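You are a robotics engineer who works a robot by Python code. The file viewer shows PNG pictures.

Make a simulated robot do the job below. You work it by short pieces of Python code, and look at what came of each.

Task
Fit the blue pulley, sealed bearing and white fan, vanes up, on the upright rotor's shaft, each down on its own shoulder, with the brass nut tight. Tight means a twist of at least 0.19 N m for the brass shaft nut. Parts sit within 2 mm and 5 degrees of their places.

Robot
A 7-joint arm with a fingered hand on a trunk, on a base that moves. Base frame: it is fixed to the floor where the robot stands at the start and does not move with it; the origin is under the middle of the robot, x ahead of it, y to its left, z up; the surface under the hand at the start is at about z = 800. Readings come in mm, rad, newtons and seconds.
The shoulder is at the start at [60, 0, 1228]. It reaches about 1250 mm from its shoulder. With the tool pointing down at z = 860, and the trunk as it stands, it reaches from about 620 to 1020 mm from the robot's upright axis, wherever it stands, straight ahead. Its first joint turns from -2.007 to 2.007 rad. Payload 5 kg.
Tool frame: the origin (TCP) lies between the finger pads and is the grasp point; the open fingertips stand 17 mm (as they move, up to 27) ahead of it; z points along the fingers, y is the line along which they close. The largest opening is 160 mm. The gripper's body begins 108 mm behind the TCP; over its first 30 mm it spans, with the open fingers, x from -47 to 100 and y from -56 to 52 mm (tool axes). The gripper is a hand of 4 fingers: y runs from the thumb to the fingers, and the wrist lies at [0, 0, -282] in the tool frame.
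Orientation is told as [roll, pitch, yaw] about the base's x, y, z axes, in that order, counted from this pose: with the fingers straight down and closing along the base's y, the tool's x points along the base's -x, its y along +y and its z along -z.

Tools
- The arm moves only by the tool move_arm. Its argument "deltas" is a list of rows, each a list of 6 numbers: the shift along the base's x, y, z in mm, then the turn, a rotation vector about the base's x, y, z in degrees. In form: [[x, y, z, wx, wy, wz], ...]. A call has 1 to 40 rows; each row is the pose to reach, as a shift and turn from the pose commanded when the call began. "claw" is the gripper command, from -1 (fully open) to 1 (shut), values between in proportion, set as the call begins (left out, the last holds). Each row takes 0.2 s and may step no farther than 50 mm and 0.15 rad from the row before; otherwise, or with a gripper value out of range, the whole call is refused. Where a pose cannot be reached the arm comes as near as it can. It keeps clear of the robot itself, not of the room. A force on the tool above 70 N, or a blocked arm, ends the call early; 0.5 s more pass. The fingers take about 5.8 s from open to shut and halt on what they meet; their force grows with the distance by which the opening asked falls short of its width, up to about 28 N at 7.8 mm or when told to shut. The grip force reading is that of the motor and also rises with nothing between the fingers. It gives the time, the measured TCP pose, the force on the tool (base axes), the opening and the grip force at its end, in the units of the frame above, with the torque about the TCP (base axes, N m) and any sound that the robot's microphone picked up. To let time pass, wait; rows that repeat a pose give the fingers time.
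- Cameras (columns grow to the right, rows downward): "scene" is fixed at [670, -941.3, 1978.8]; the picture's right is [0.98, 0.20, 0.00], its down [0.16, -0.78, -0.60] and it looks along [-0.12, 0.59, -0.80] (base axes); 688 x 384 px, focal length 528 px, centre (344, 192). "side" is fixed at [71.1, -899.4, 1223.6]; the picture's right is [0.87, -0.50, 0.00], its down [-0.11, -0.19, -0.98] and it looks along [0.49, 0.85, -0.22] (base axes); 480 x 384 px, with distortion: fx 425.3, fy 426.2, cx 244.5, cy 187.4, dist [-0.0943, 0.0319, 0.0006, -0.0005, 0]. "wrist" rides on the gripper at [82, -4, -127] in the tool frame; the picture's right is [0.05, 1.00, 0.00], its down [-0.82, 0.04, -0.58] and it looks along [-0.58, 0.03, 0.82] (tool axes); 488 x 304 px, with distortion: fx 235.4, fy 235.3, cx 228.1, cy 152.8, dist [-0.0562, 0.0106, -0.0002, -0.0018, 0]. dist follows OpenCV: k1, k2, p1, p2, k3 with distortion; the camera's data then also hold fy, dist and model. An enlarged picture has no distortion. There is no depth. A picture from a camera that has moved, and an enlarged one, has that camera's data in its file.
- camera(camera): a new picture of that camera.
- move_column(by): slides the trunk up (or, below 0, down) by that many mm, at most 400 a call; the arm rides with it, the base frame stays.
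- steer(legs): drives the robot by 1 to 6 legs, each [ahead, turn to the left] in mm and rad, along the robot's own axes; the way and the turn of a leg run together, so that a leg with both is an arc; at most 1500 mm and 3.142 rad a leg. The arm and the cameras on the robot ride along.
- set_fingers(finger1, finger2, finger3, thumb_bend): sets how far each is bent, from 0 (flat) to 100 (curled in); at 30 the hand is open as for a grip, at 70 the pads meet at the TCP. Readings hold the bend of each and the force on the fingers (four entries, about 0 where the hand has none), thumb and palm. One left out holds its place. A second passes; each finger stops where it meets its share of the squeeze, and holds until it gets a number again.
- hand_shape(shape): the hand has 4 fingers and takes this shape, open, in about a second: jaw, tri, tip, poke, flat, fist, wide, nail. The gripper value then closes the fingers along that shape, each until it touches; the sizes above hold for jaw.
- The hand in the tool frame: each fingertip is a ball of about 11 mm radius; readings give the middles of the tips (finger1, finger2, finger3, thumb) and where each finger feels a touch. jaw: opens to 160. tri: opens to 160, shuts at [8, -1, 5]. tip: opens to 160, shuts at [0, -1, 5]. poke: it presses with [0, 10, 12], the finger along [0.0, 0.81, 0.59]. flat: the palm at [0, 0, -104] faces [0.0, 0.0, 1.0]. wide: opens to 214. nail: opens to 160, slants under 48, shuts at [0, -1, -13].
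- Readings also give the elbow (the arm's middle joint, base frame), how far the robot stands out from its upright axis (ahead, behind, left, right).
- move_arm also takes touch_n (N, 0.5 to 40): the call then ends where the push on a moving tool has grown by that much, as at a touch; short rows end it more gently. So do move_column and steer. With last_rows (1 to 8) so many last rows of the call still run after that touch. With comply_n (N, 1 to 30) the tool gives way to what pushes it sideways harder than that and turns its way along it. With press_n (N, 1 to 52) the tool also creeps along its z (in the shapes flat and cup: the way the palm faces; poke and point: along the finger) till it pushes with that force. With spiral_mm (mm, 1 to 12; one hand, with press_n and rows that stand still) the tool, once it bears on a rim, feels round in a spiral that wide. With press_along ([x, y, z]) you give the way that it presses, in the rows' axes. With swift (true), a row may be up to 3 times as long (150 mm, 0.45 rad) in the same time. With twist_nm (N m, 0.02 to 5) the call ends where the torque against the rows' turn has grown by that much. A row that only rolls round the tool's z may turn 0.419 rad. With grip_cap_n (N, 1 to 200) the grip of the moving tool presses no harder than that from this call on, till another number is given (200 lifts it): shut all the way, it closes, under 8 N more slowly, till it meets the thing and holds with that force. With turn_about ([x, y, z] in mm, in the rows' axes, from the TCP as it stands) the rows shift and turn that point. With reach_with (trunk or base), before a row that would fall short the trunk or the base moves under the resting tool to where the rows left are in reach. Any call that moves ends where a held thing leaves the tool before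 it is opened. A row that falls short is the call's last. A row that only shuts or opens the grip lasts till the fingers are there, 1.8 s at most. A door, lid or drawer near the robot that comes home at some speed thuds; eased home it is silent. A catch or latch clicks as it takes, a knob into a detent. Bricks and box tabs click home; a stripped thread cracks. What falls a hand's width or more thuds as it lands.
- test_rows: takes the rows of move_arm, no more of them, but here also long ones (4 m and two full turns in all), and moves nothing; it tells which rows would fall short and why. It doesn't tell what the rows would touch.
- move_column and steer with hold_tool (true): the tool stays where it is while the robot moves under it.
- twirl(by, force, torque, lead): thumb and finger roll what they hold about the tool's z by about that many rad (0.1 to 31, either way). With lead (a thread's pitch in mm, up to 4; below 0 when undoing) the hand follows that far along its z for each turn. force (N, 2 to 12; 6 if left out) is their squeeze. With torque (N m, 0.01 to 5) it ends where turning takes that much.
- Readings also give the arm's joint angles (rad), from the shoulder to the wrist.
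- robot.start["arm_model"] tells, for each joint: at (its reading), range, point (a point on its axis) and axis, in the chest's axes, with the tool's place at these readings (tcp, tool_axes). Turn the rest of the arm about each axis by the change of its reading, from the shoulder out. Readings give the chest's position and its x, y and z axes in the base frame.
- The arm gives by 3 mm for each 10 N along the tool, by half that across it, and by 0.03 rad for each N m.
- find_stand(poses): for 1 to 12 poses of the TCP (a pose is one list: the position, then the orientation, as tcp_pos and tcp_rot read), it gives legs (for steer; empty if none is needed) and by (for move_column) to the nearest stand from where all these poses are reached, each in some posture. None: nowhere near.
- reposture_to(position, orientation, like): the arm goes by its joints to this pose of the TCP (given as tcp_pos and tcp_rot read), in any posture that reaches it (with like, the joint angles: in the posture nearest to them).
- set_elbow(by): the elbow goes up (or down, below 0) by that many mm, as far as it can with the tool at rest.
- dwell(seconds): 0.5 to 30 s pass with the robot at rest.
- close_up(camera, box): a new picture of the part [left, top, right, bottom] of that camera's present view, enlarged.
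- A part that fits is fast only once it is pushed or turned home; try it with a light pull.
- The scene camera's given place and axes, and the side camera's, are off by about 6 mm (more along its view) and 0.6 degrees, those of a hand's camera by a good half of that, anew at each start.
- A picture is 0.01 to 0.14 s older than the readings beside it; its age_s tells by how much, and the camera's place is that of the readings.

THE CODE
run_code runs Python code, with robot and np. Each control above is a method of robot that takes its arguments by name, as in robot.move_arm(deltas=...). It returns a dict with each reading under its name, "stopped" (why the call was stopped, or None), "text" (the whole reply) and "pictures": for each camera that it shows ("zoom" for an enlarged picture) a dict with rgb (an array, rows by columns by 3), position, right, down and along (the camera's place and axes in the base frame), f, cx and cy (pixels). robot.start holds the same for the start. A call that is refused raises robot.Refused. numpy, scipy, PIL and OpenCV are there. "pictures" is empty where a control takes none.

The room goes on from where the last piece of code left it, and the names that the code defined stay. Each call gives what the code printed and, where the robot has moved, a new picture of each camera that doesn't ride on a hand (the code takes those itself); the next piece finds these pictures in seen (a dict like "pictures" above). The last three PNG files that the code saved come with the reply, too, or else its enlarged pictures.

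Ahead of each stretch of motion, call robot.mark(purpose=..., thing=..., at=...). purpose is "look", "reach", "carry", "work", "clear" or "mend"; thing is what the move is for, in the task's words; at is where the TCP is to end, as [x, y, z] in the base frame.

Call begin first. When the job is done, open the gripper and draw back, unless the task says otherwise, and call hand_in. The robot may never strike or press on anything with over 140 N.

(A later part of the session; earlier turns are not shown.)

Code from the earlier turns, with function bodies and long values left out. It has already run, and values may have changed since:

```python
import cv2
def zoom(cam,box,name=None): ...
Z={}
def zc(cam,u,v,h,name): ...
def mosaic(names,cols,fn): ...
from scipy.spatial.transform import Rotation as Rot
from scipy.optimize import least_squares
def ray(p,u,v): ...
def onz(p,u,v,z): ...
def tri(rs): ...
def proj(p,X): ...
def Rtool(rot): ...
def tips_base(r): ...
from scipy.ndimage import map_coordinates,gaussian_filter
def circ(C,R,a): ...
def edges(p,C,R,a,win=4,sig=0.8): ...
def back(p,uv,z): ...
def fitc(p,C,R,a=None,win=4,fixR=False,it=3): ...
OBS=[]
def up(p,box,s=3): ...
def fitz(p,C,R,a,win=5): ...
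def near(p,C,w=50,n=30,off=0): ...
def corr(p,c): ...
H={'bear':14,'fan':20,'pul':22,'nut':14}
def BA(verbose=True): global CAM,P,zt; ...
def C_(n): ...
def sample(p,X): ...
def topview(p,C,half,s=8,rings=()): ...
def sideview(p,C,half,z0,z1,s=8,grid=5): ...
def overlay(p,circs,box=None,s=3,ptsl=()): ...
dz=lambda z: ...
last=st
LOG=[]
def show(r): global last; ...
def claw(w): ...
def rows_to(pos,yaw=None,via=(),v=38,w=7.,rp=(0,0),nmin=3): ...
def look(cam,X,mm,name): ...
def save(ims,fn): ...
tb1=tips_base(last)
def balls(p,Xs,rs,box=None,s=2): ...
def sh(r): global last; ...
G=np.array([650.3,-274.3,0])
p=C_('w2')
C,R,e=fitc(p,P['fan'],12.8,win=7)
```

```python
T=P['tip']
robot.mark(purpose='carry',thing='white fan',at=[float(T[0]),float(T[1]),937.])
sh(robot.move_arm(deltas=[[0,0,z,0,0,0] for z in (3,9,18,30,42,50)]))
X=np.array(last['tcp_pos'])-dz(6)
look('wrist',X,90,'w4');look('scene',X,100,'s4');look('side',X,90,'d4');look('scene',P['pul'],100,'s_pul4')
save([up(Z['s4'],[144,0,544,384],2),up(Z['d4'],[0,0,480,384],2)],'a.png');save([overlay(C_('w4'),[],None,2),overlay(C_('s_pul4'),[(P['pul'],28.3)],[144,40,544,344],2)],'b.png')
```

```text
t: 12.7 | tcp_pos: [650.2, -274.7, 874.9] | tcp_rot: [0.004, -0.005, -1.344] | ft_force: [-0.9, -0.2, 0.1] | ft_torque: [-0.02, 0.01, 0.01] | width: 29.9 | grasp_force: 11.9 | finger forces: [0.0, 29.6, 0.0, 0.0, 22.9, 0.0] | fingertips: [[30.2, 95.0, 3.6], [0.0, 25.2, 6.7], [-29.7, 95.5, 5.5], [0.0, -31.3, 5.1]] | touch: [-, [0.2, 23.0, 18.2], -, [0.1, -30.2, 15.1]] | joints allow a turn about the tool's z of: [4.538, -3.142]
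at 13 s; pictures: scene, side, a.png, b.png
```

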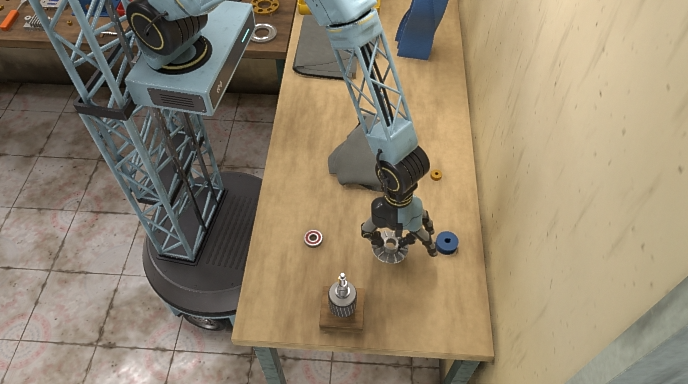

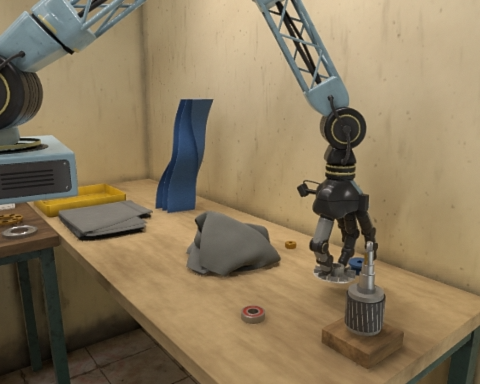

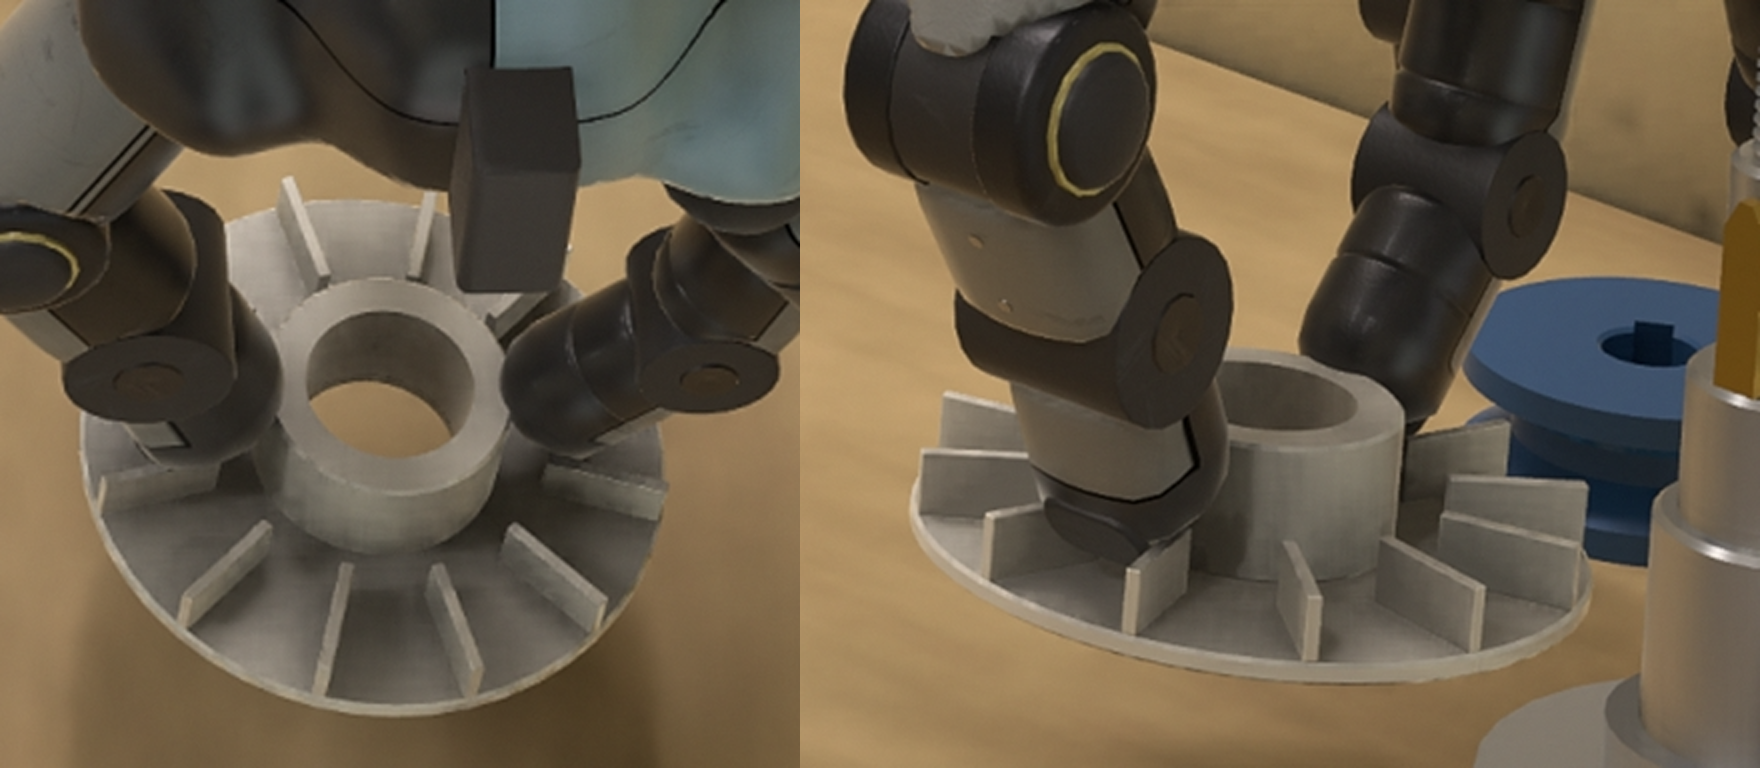

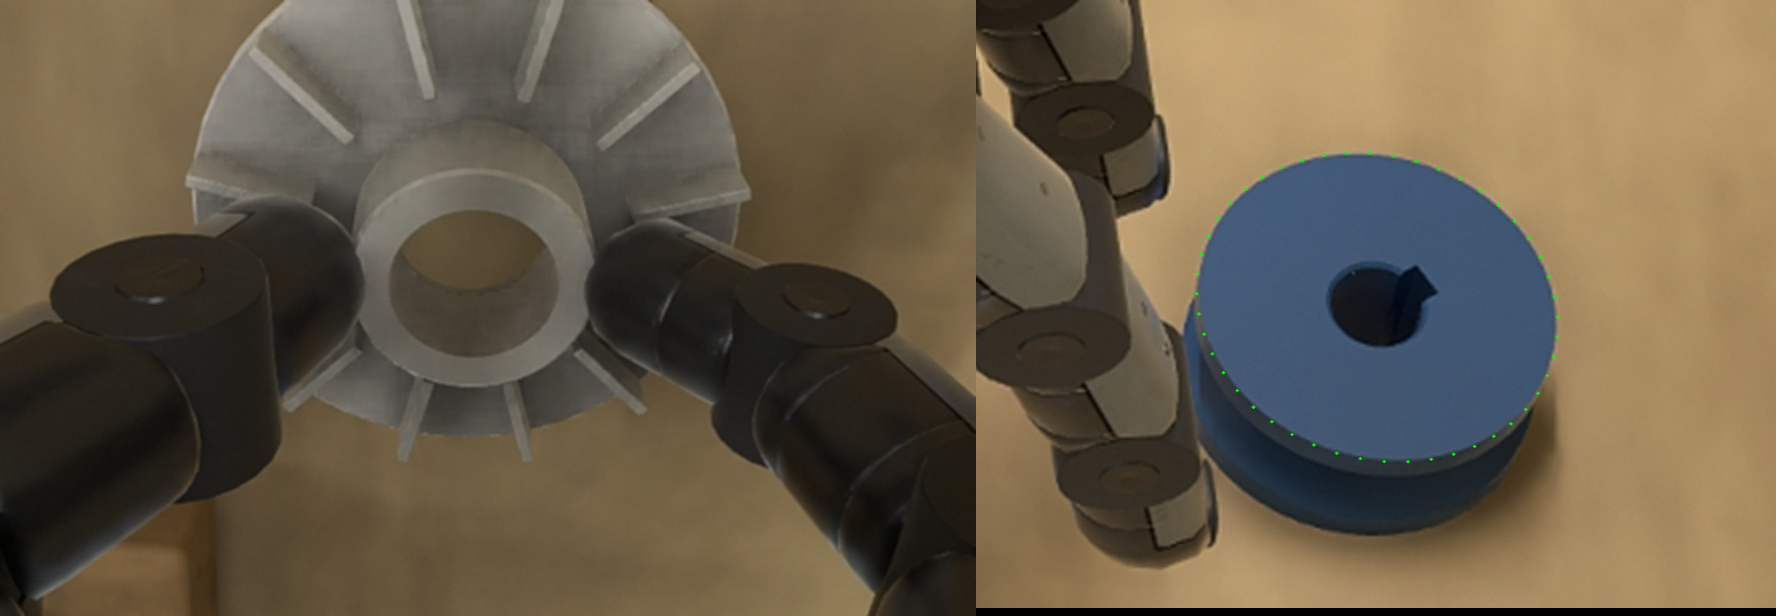

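```python
def circ3(x,z,R,a): return x[:3]+Rot.from_rotvec(np.radians([x[3],x[4],0])).apply(np.stack([R*np.cos(a),R*np.sin(a),z+0*a],1))
def fitpose(x0,items,wins=(6,4,2.5,2),free=(),fn=None,s=2):
    x=np.array(x0,float);ims={};off={n:np.zeros(2) for n in free}
    for n,*_ in items: ims[n]=gaussian_filter(Z[n]['rgb'].astype(float),(.7,.7,0))
    cams={n:C_(n) for n in ims}
    for win in wins:
        D=[]
        for n,z,R,a0,a1 in items:
            p=cams[n];a=near(p,x[:3],(a1-a0)/2,max(6,int((a1-a0)/3)),(a0+a1)/2)
            q=proj(p,circ3(x,z,R,a));t=proj(p,circ3(x,z,R,a+1e-3))-q;t/=np.linalg.norm(t,axis=1)[:,None];nn=np.stack([t[:,1],-t[:,0]],1);q=q+off.get(n,0)
            ss=np.arange(-win,win+.01,.2);pp=q[:,None]+ss[None,:,None]*nn[:,None]
            v=np.stack([map_coordinates(ims[n][...,c],[pp[...,1],pp[...,0]],order=1,mode='nearest') for c in range(3)],-1)
            g=np.linalg.norm(gaussian_filter(np.gradient(v,axis=1),(0,2,0),mode='nearest'),axis=2);j=g.argmax(1)
            ok=(j>0)&(j<len(ss)-1)&(g.max(1)>.6);e=pp[np.arange(len(a)),j]
            D.append((n,z,R,a[ok],e[ok],nn[ok]))
        def f(y):
            o={n:y[5+2*i:7+2*i] for i,n in enumerate(free)}
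            return np.concatenate([((proj(cams[n],circ3(y,z,R,a))+o.get(n,0)-e)*nn).sum(1) for n,z,R,a,e,nn in D if len(a)])
        so=least_squares(f,np.concatenate([x[:5]]+[off[n] for n in free]),loss='cauchy',f_scale=.5);x=so.x[:5]
        off={n:so.x[5+2*i:7+2*i] for i,n in enumerate(free)}
    print('pose',x,'med',np.median(np.abs(so.fun)).round(2),len(so.fun),off)
    if fn:
        out=[]
        for n in ims:
            p=cams[n];Hh,W=p['rgb'].shape[:2];b=[max(0,W//2-210),0,min(W,W//2+210),Hh];im=up(p,b,s).copy()
            for m,z,R,a,e,nn in D:
                if m==n and len(a):
                    for q in (proj(p,circ3(x,z,R,a[::2]))+off.get(n,0)-b[:2]+.5)*s-.5: cv2.circle(im,(int(q[0]*16),int(q[1]*16)),16,(0,255,0),-1,cv2.LINE_AA,4)
            out.append(im)
        save(out,fn)
    return x
def fanitems(s_,d_): return [(s_,0,12.85,-180,180),(s_,-19.7,44.7,-80,80),(d_,0,12.85,0,170),(d_,-19.7,44.7,-80,60),(s_,-17.7,44.7,160,210)]
xf0=fitpose(np.r_[P['fan'],0,0],[('s_fan',0,12.85,-180,180),('s_fan',-19.7,44.7,-80,80),('d_fan',0,12.85,0,170),('d_fan',-19.7,44.7,-80,25),('s_fan',-17.7,44.7,160,210)])
c,e=tri([ray(C_('s4'),144+390/2,385/2),ray(C_('d4'),(1272-800)/2,396/2)]);print(c,e)
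xf=fitpose(np.r_[c,0,1],fanitems('s4','d4'),fn='a.png');print(xf[:3]-last['tcp_pos'])
```

```text
pose [ 651.03 -274.2   820.5    -0.87   -0.1 ] med 0.21 276 {}
[ 648.93 -274.83  867.29] [0.54, 0.54]
pose [ 648.44 -274.68  868.44   -0.84    2.26] med 0.21 193 {}
[-1.76  0.02 -6.46]
at 13 s; pictures: a.png
```

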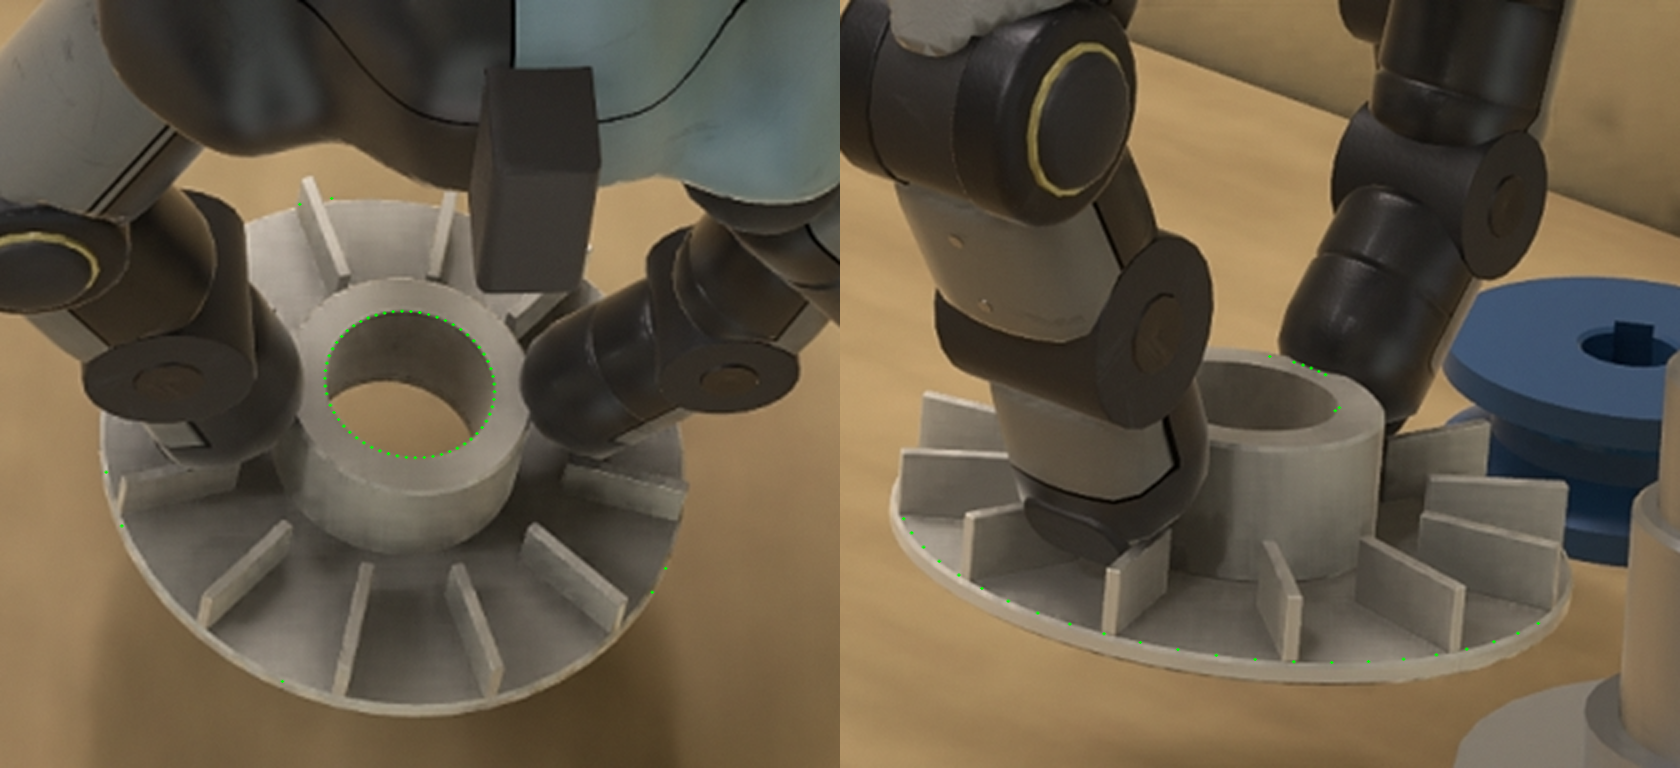

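```python
for n,w,o in (('s_fan',70,0),('d_fan',50,-25)):
    p=C_(n);print(fitc(p,P['fan'],12.85));print(fitc(p,P['fan']-dz(20),44.8,near(p,P['fan'],w,60,o),win=3))
for n in ('w_fan1','w2'):
    p=C_(n);print(fitc(p,P['fan'],12.85,win=6));print(fitc(p,P['fan']-dz(18)-[1,0,0],44.8,win=4))
def fanitems(s_,d_): return [(s_,0,12.85,-180,180),(s_,-20,45,-80,80),(d_,0,12.85,0,170),(d_,-20,45,-80,25),(s_,-18,45,160,210)]
xf0=fitpose(np.r_[P['fan'],0,0],fanitems('s_fan','d_fan'),wins=(3,2,2),fn='b.png')
xf=fitpose(np.r_[648.6,-274,866.6,-.5,2],fanitems('s4','d4')+[('d4',-20,45,25,70)],wins=(4,3,2,2),fn='a.png');print(xf[:3]-last['tcp_pos'])
```

```text
(array([ 651.04, -274.04,  820.31]), np.float64(12.821064830854649), 0.002334284932371311)
(array([ 651.02, -273.95,  800.31]), np.float64(44.92197924953129), 0.01014863453670145)
(array([ 651.34, -273.57,  820.31]), np.float64(12.77443665637274), 0.004564045883688195)
(array([ 652.1 , -272.95,  800.31]), np.float64(45.06832268468971), 0.01914121159790838)
(array([ 650.79, -274.08,  820.31]), np.float64(12.773660438200372), 0.0017841463646197653)
(array([ 650.69, -273.53,  802.31]), np.float64(44.59834460466204), 0.08787361282562145)
(array([ 649.78, -273.38,  820.31]), np.float64(12.753047684748616), 0.0013981616717293477)
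(array([ 649.68, -272.66,  802.31]), np.float64(44.37655043886107), 0.1104732089564493)
pose [ 651.05 -274.16  820.63   -0.44    0.7 ] med 0.2 264 {}
pose [ 648.38 -273.46  866.49   -1.73    1.6 ] med 0.22 223 {}
[-1.82  1.24 -8.41]
at 13 s; pictures: b.png, a.png
```

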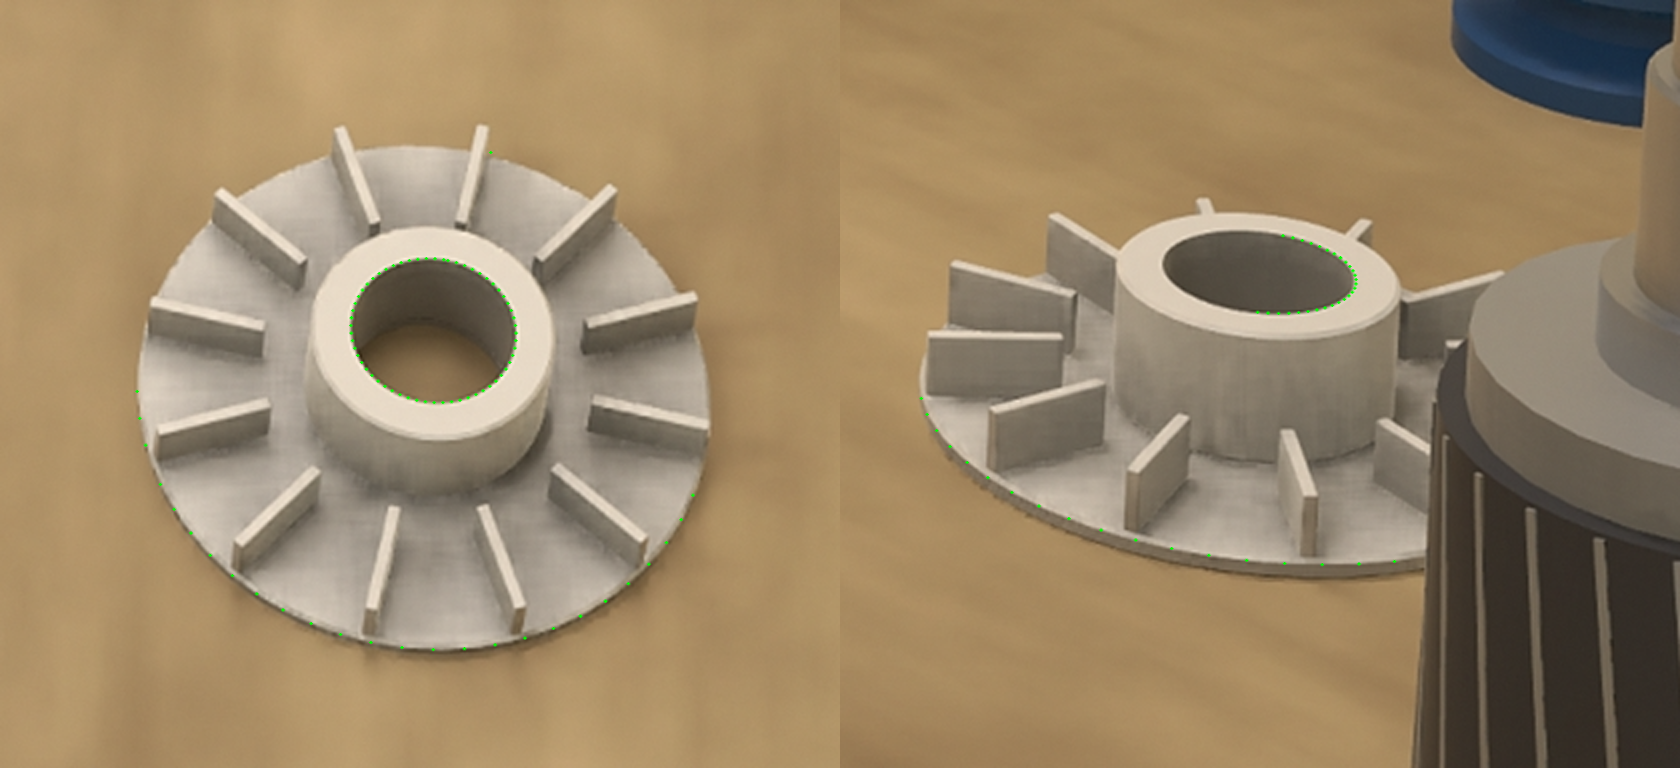

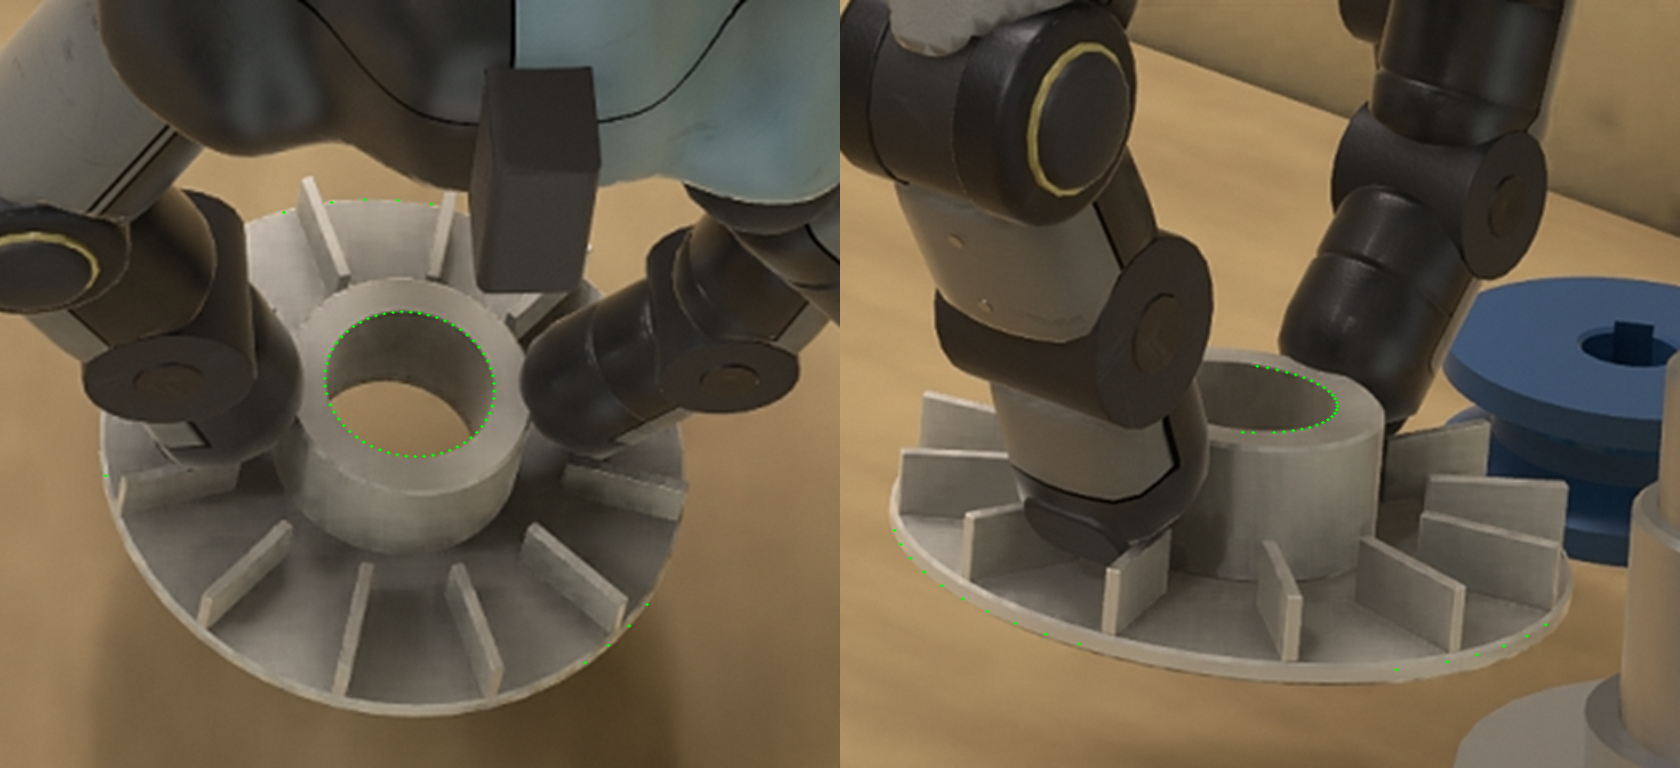

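```python
H['fan']=22;H['pul']=24;BA();T=P['tip']
def fanitems(s_,d_): return [(s_,0,12.8,-180,180),(s_,-22,45,-80,80),(d_,0,12.8,0,170),(d_,-22,45,-80,25),(s_,-20,45,160,210),(d_,-20,45,-50,25)]
xf0=fitpose(np.r_[P['fan'],0,0],fanitems('s_fan','d_fan'),wins=(3,2,2))
c,e=tri([ray(C_('s4'),144+390/2,385/2),ray(C_('d4'),(1268-800)/2,398/2)]);print(c,e)
xf=fitpose(np.r_[c,-.5,2],fanitems('s4','d4')+[('d4',-22,45,25,70)],wins=(4,3,2,2),fn='a.png');print(xf[:3]-last['tcp_pos'])
# shaft axis, from its end ring and collar
xs=fitpose(np.r_[T,0,0],[('s_rot',0,4.1,-180,180),('d_rot',0,4.1,100,260),('s_rot',-82.5,29.5,30,150),('s_rot',-82.5,29.5,-150,-30),('d_rot',-82.5,29.5,-120,150)],wins=(3,2,2),fn='b.png')
```

```text
{'scene': array([ 0.99,  0.78,  9.25, -0.77, -0.08, -0.18]), 'side': array([-3.82,  0.62, -0.41, -0.36,  0.14,  0.08]), 'wrist': array([ 4.1 ,  1.15,  1.97,  0.08,  0.09, -0.08])} 798.6166412847637 1.3387328173734367 cost 19.515443645505513 35
tip [ 564.19 -442.34  986.66] [1.01 1.4  1.23]
bear [ 450.54 -267.16  812.85] [1.   1.27 1.45]
fan [ 651.4  -274.37  820.53] [0.96 1.06 1.36]
pul [ 786.24 -212.11  822.48] [1.17 1.   1.32]
nut [737.74   5.15 812.58] [1.02 0.93 1.26]
[ 0.34 -0.12 -0.2  -0.06 -0.05 -0.15  0.13  0.08  0.28  0.38 -0.42 -0.07 -0.28 -0.34  0.08  0.27  0.01 -0.17  0.18  0.18 -0.22 -0.3  -0.1   0.22 -0.21 -0.03
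  0.37 -0.06  0.2  -0.08 -0.28 -0.52 -0.48 -0.28  1.09  1.   -0.18  0.16  0.35  0.22 -0.43  1.08  0.26 -1.15  0.49 -0.04 -0.3   0.25  0.34 -0.33]
pose [ 651.5  -274.47  820.66    0.06    0.57] med 0.21 271 {}
[ 649.27 -274.67  866.84] [0.4, 0.4]
pose [ 648.89 -273.99  867.06   -0.89    4.12] med 0.3 286 {}
[-1.31  0.71 -7.84]
pose [ 564.2  -442.33  986.64   -0.2     0.02] med 0.2 223 {}
at 13 s; pictures: a.png, b.png
```

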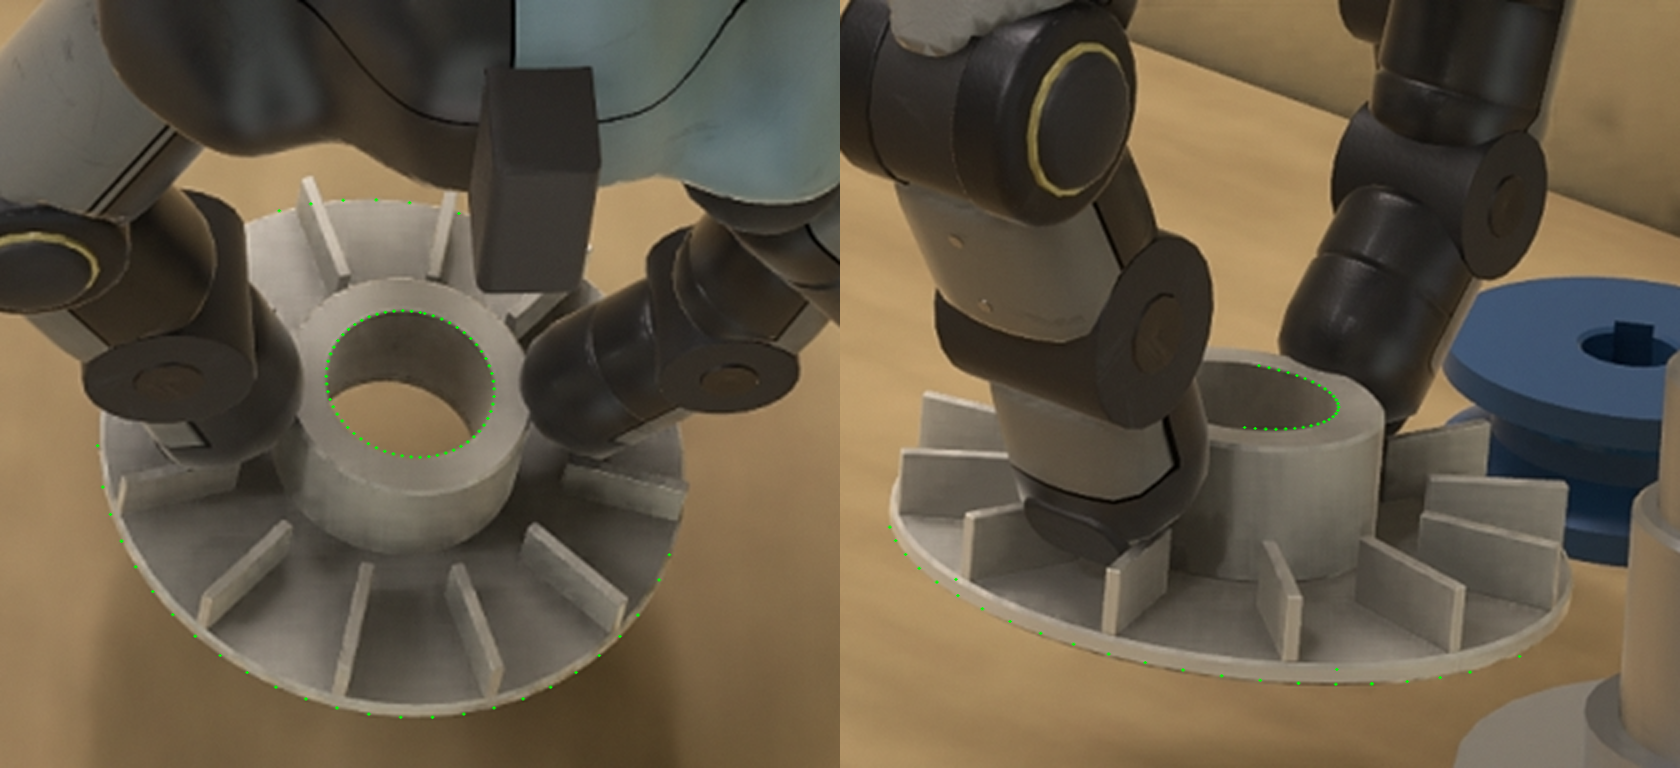

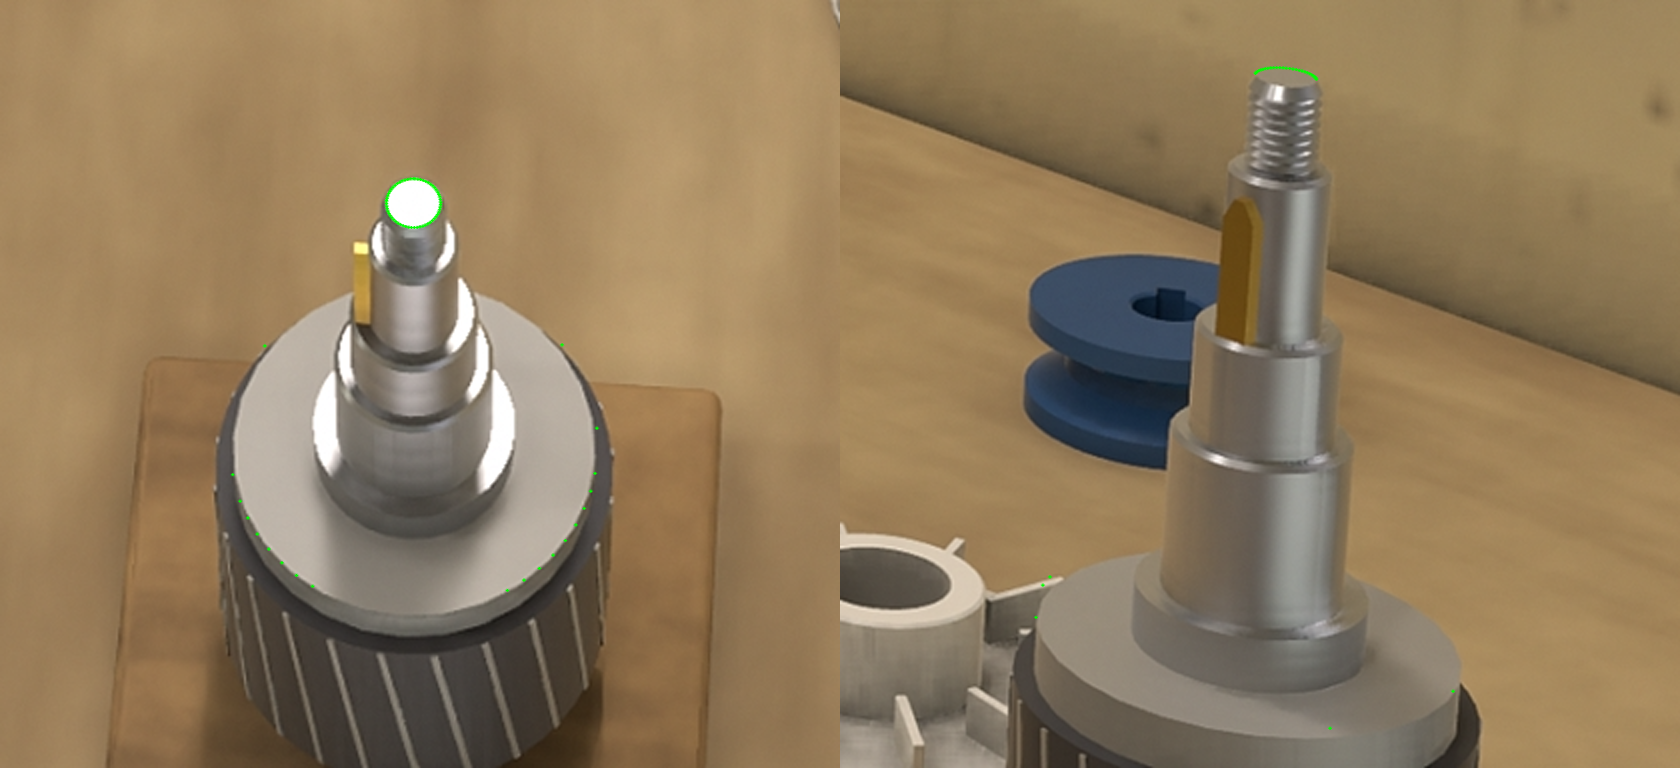

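```python
def rows_rel(d,rv=(0,0,0),via=(),v=38,w=7.,nmin=3):
    from math import comb
    cp=[np.zeros(3)]+[np.array(x,float) for x in via]+[np.array(d,float)];rv=np.array(rv,float)
    t=np.linspace(0,1,400)[:,None];n=len(cp)-1;B=sum(comb(n,i)*t**i*(1-t)**(n-i)*cp[i] for i in range(n+1))
    L=np.r_[0,np.cumsum(np.linalg.norm(np.diff(B,axis=0),axis=1))]
    N=int(max(nmin,np.ceil(1.5*L[-1]/v),np.ceil(1.5*np.linalg.norm(rv)/w)));out=[]
    for i in range(1,N+1):
        u=i/N;s=3*u*u-2*u**3
        out.append([float(np.interp(s*L[-1],L,B[:,k])) for k in range(3)]+[float(x) for x in rv*s])
    return out
p0=np.array(last['tcp_pos']);rv=np.array([0.8,-3.7,0]);offs=Rot.from_rotvec(np.radians(rv)).apply(xf[:3]-p0)
goal=T+dz(30)-offs;print(goal)
rows=rows_rel(goal-p0,rv,via=[[0,0,140],np.array([600,-375,1075])-p0,goal+dz(35)-p0],v=34)
for r in rows:
    c=p0+r[:3]+offs;d=np.linalg.norm(c[:2]-T[:2]);assert d>75 or c[2]-24>T[2]+4,(d,c)
sh(robot.move_arm(deltas=rows))
X=np.array(last['tcp_pos'])-dz(20)
look('wrist',X,90,'w5');look('scene',X,100,'s5');look('side',X,100,'d5')
save([up(Z['s5'],[144,0,544,384],2),up(Z['d5'],[0,0,480,384],2)],'a.png');save([overlay(C_('w5'),[(T,4)],None,2)],'b.png')
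xf=fitpose(np.r_[np.array(last['tcp_pos'])+offs,0,0],fanitems('s5','d5')+[('d5',-22,45,25,70)],wins=(6,4,3,2,2),fn='a.png');print(xf[:3]-T)
```

```text
[ 564.99 -443.16 1024.56]
t: 16.0 | tcp_pos: [565.8, -442.9, 1024.7] | tcp_rot: [0.073, -0.002, -1.348] | ft_force: [0.0, 0.3, -0.2] | ft_torque: [-0.01, -0.03, 0.02] | width: 29.9 | grasp_force: 11.6 | finger forces: [0.0, 26.4, 0.0, 0.1, 21.4, 0.0] | fingertips: [[30.2, 95.0, 3.6], [0.0, 25.2, 6.7], [-29.7, 95.5, 5.5], [0.0, -31.3, 5.1]] | touch: [-, [0.1, 23.1, 18.1], -, [-0.4, -29.9, 14.7]] | joints allow a turn about the tool's z of: [4.887, -2.967]
pose [ 564.58 -442.26 1016.46    0.75    0.16] med 0.21 250 {}
[ 0.39  0.08 29.8 ]
at 16 s; pictures: scene, side, b.png, a.png
```

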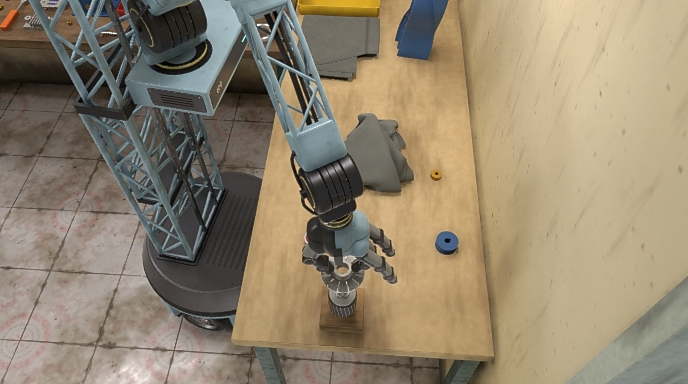

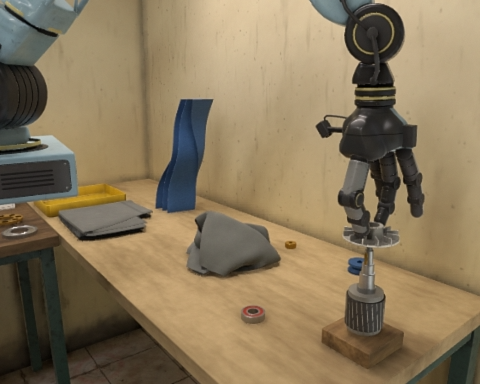

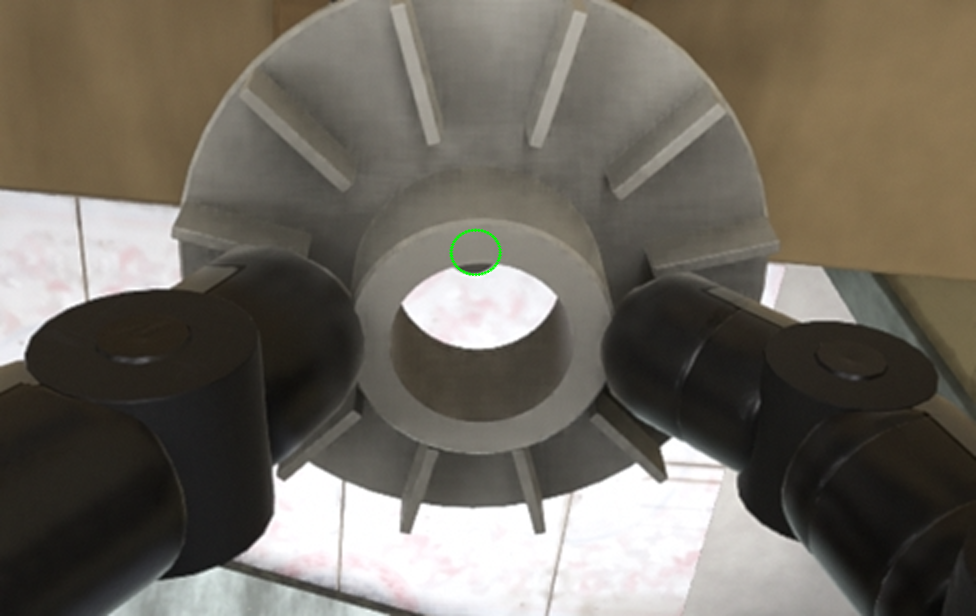

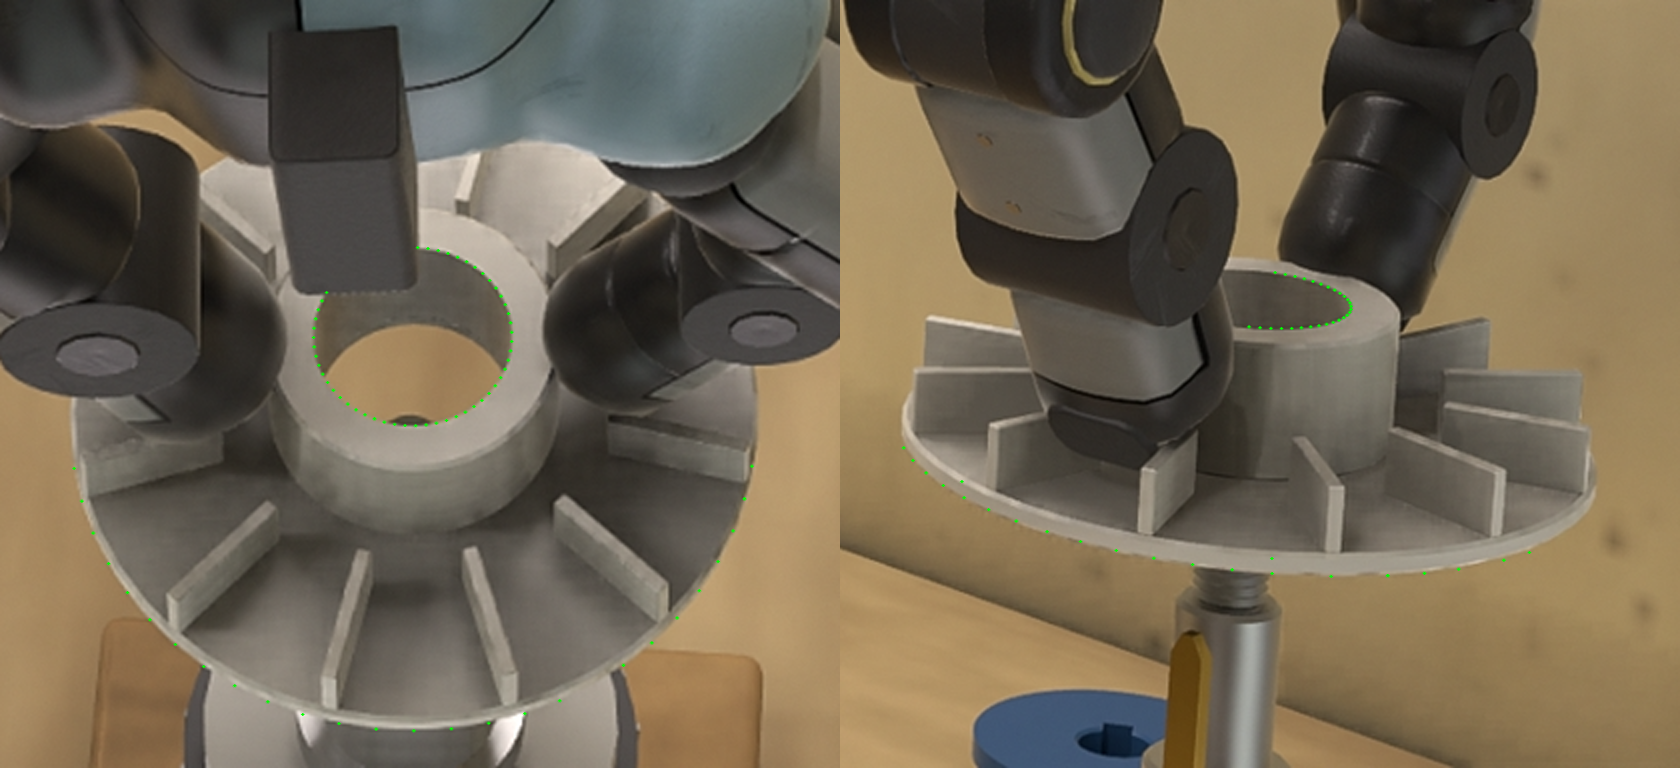

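```python
sh(robot.move_arm(deltas=rows_rel([-0.4,-0.2,-55],[-0.5,0,0],v=8),touch_n=4))
X=np.array(last['tcp_pos'])-dz(15)
look('wrist',X+dz(20),90,'w6');look('scene',X,100,'s6');look('side',X,100,'d6')
save([overlay(C_('w6'),[(T,4)],None,2)],'b.png')
xf=fitpose(np.r_[T+dz(-25.2),0,0],fanitems('s6','d6')+[('d6',-22,45,25,70)],wins=(5,4,3,2,2),fn='a.png');print(xf[:3]-T)
```

```text
t: 18.9 | tcp_pos: [566.0, -443.7, 969.9] | tcp_rot: [0.072, -0.011, -1.347] | ft_force: [0.5, -0.4, -0.4] | ft_torque: [0.0, 0.01, 0.02] | width: 29.9 | grasp_force: 11.9 | finger forces: [0.1, 26.4, 0.0, 0.1, 21.4, 0.0] | fingertips: [[30.2, 95.0, 3.6], [0.0, 25.2, 6.7], [-29.7, 95.5, 5.5], [0.0, -31.3, 5.1]] | touch: [-, [-0.7, 22.1, 17.9], -, [-0.1, -30.4, 15.3]] | joints allow a turn about the tool's z of: [4.887, -2.967]
pose [ 564.69 -442.34  961.77   -0.      0.08] med 0.22 245 {}
[  0.5   0.  -24.9]
at 19 s; pictures: scene, side, b.png, a.png
```

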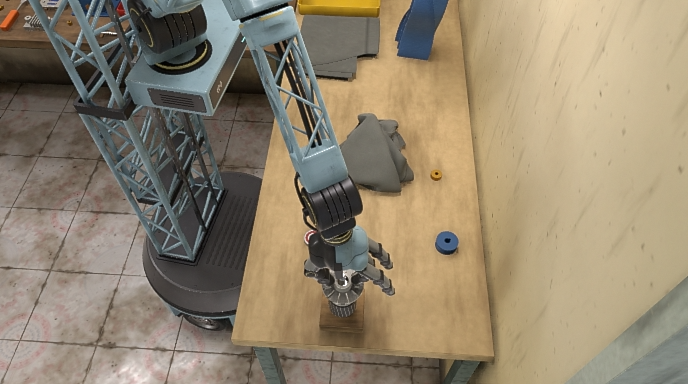

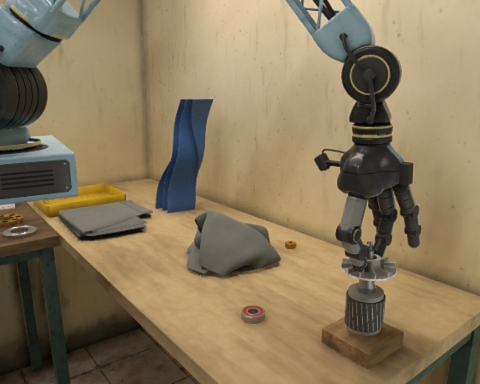

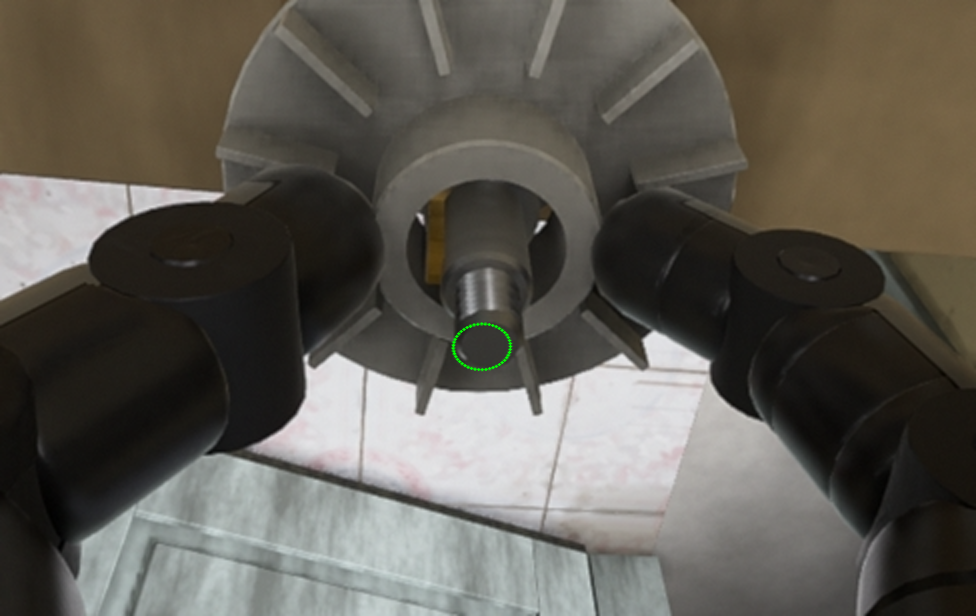

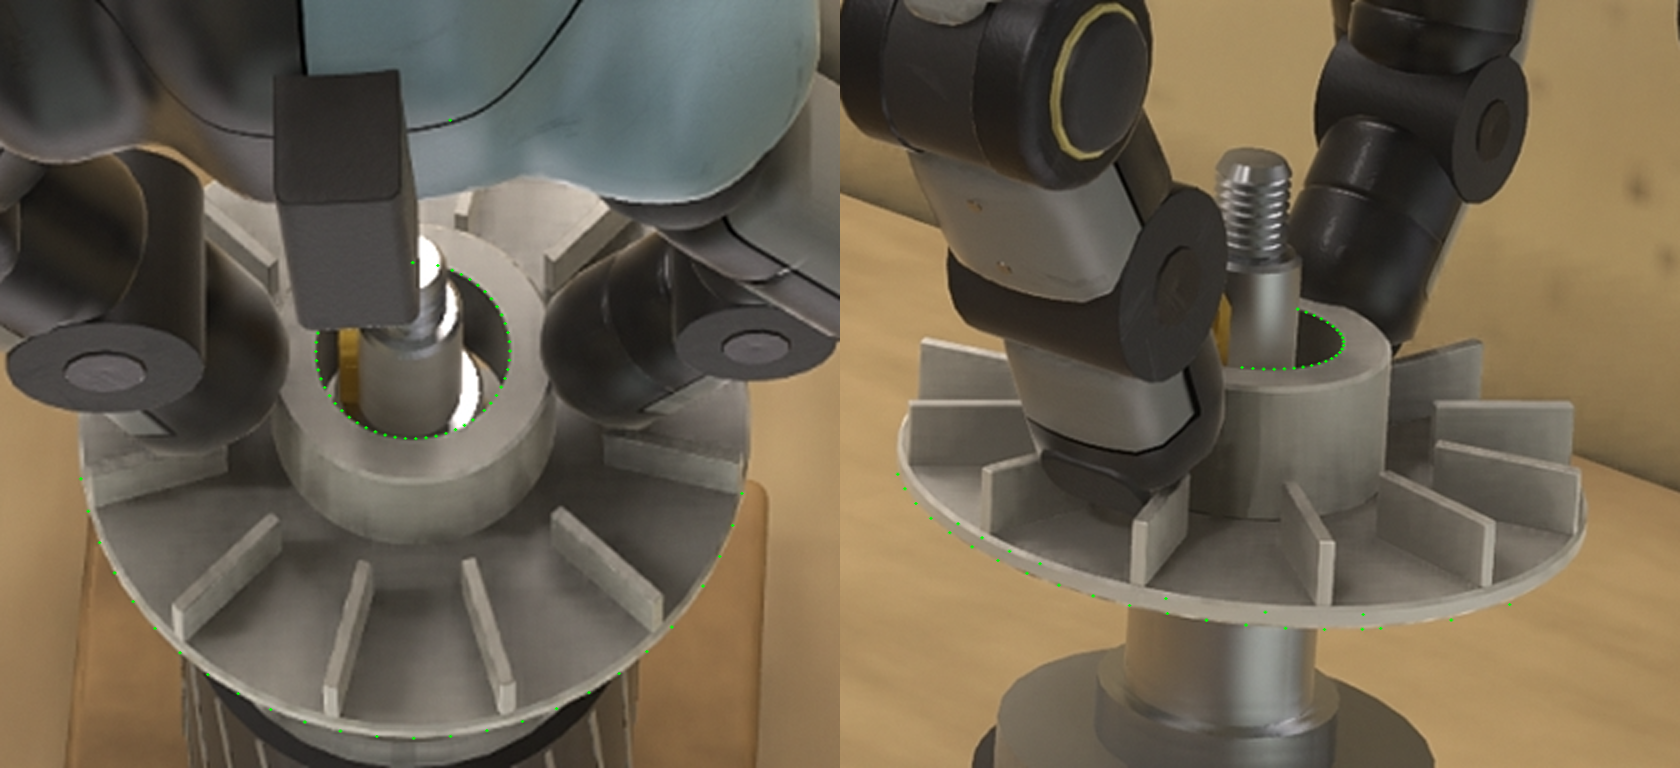

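```python
zs=[1.5,3,4.5,6,8,11,14,17,20,23,25.5,27.5,29,30,31,32]
sh(robot.move_arm(deltas=[[-0.4,0,-z,0,0,0] for z in zs],touch_n=6))
X=np.array(last['tcp_pos'])-dz(15)
look('wrist',X+dz(20),90,'w7');look('scene',X,100,'s7');look('side',X,100,'d7')
save([overlay(C_('w7'),[(T,4)],None,2)],'b.png')
xf=fitpose(np.r_[T[:2],last['tcp_pos'][2]-8,0,0],fanitems('s7','d7')+[('d7',-22,45,25,70)],wins=(5,4,3,2,2),fn='a.png');print(xf[:3]-T)
```

```text
t: 22.7 | tcp_pos: [565.7, -442.9, 941.2] | tcp_rot: [0.07, -0.011, -1.347] | ft_force: [0.4, 0.2, 1.7] | ft_torque: [-0.01, 0.03, 0.01] | width: 30.3 | grasp_force: 11.7 | finger forces: [0.0, 28.3, 0.0, 0.1, 24.6, 0.0] | fingertips: [[30.2, 95.0, 3.6], [0.0, 25.2, 6.7], [-29.7, 95.5, 5.5], [0.0, -31.3, 5.1]] | touch: [-, [-0.6, 23.6, 18.7], -, [0.5, -30.4, 15.0]] | joints allow a turn about the tool's z of: [4.887, -2.967] | stopped in row 16: the force on the tool changed by as much as was asked; the commanded pose now lies on the row's line, as far along as the tool got
pose [ 563.99 -443.03  934.07   -0.05   -0.63] med 0.27 155 {}
[ -0.2   -0.69 -52.59]
at 23 s; pictures: scene, side, b.png, a.png
```

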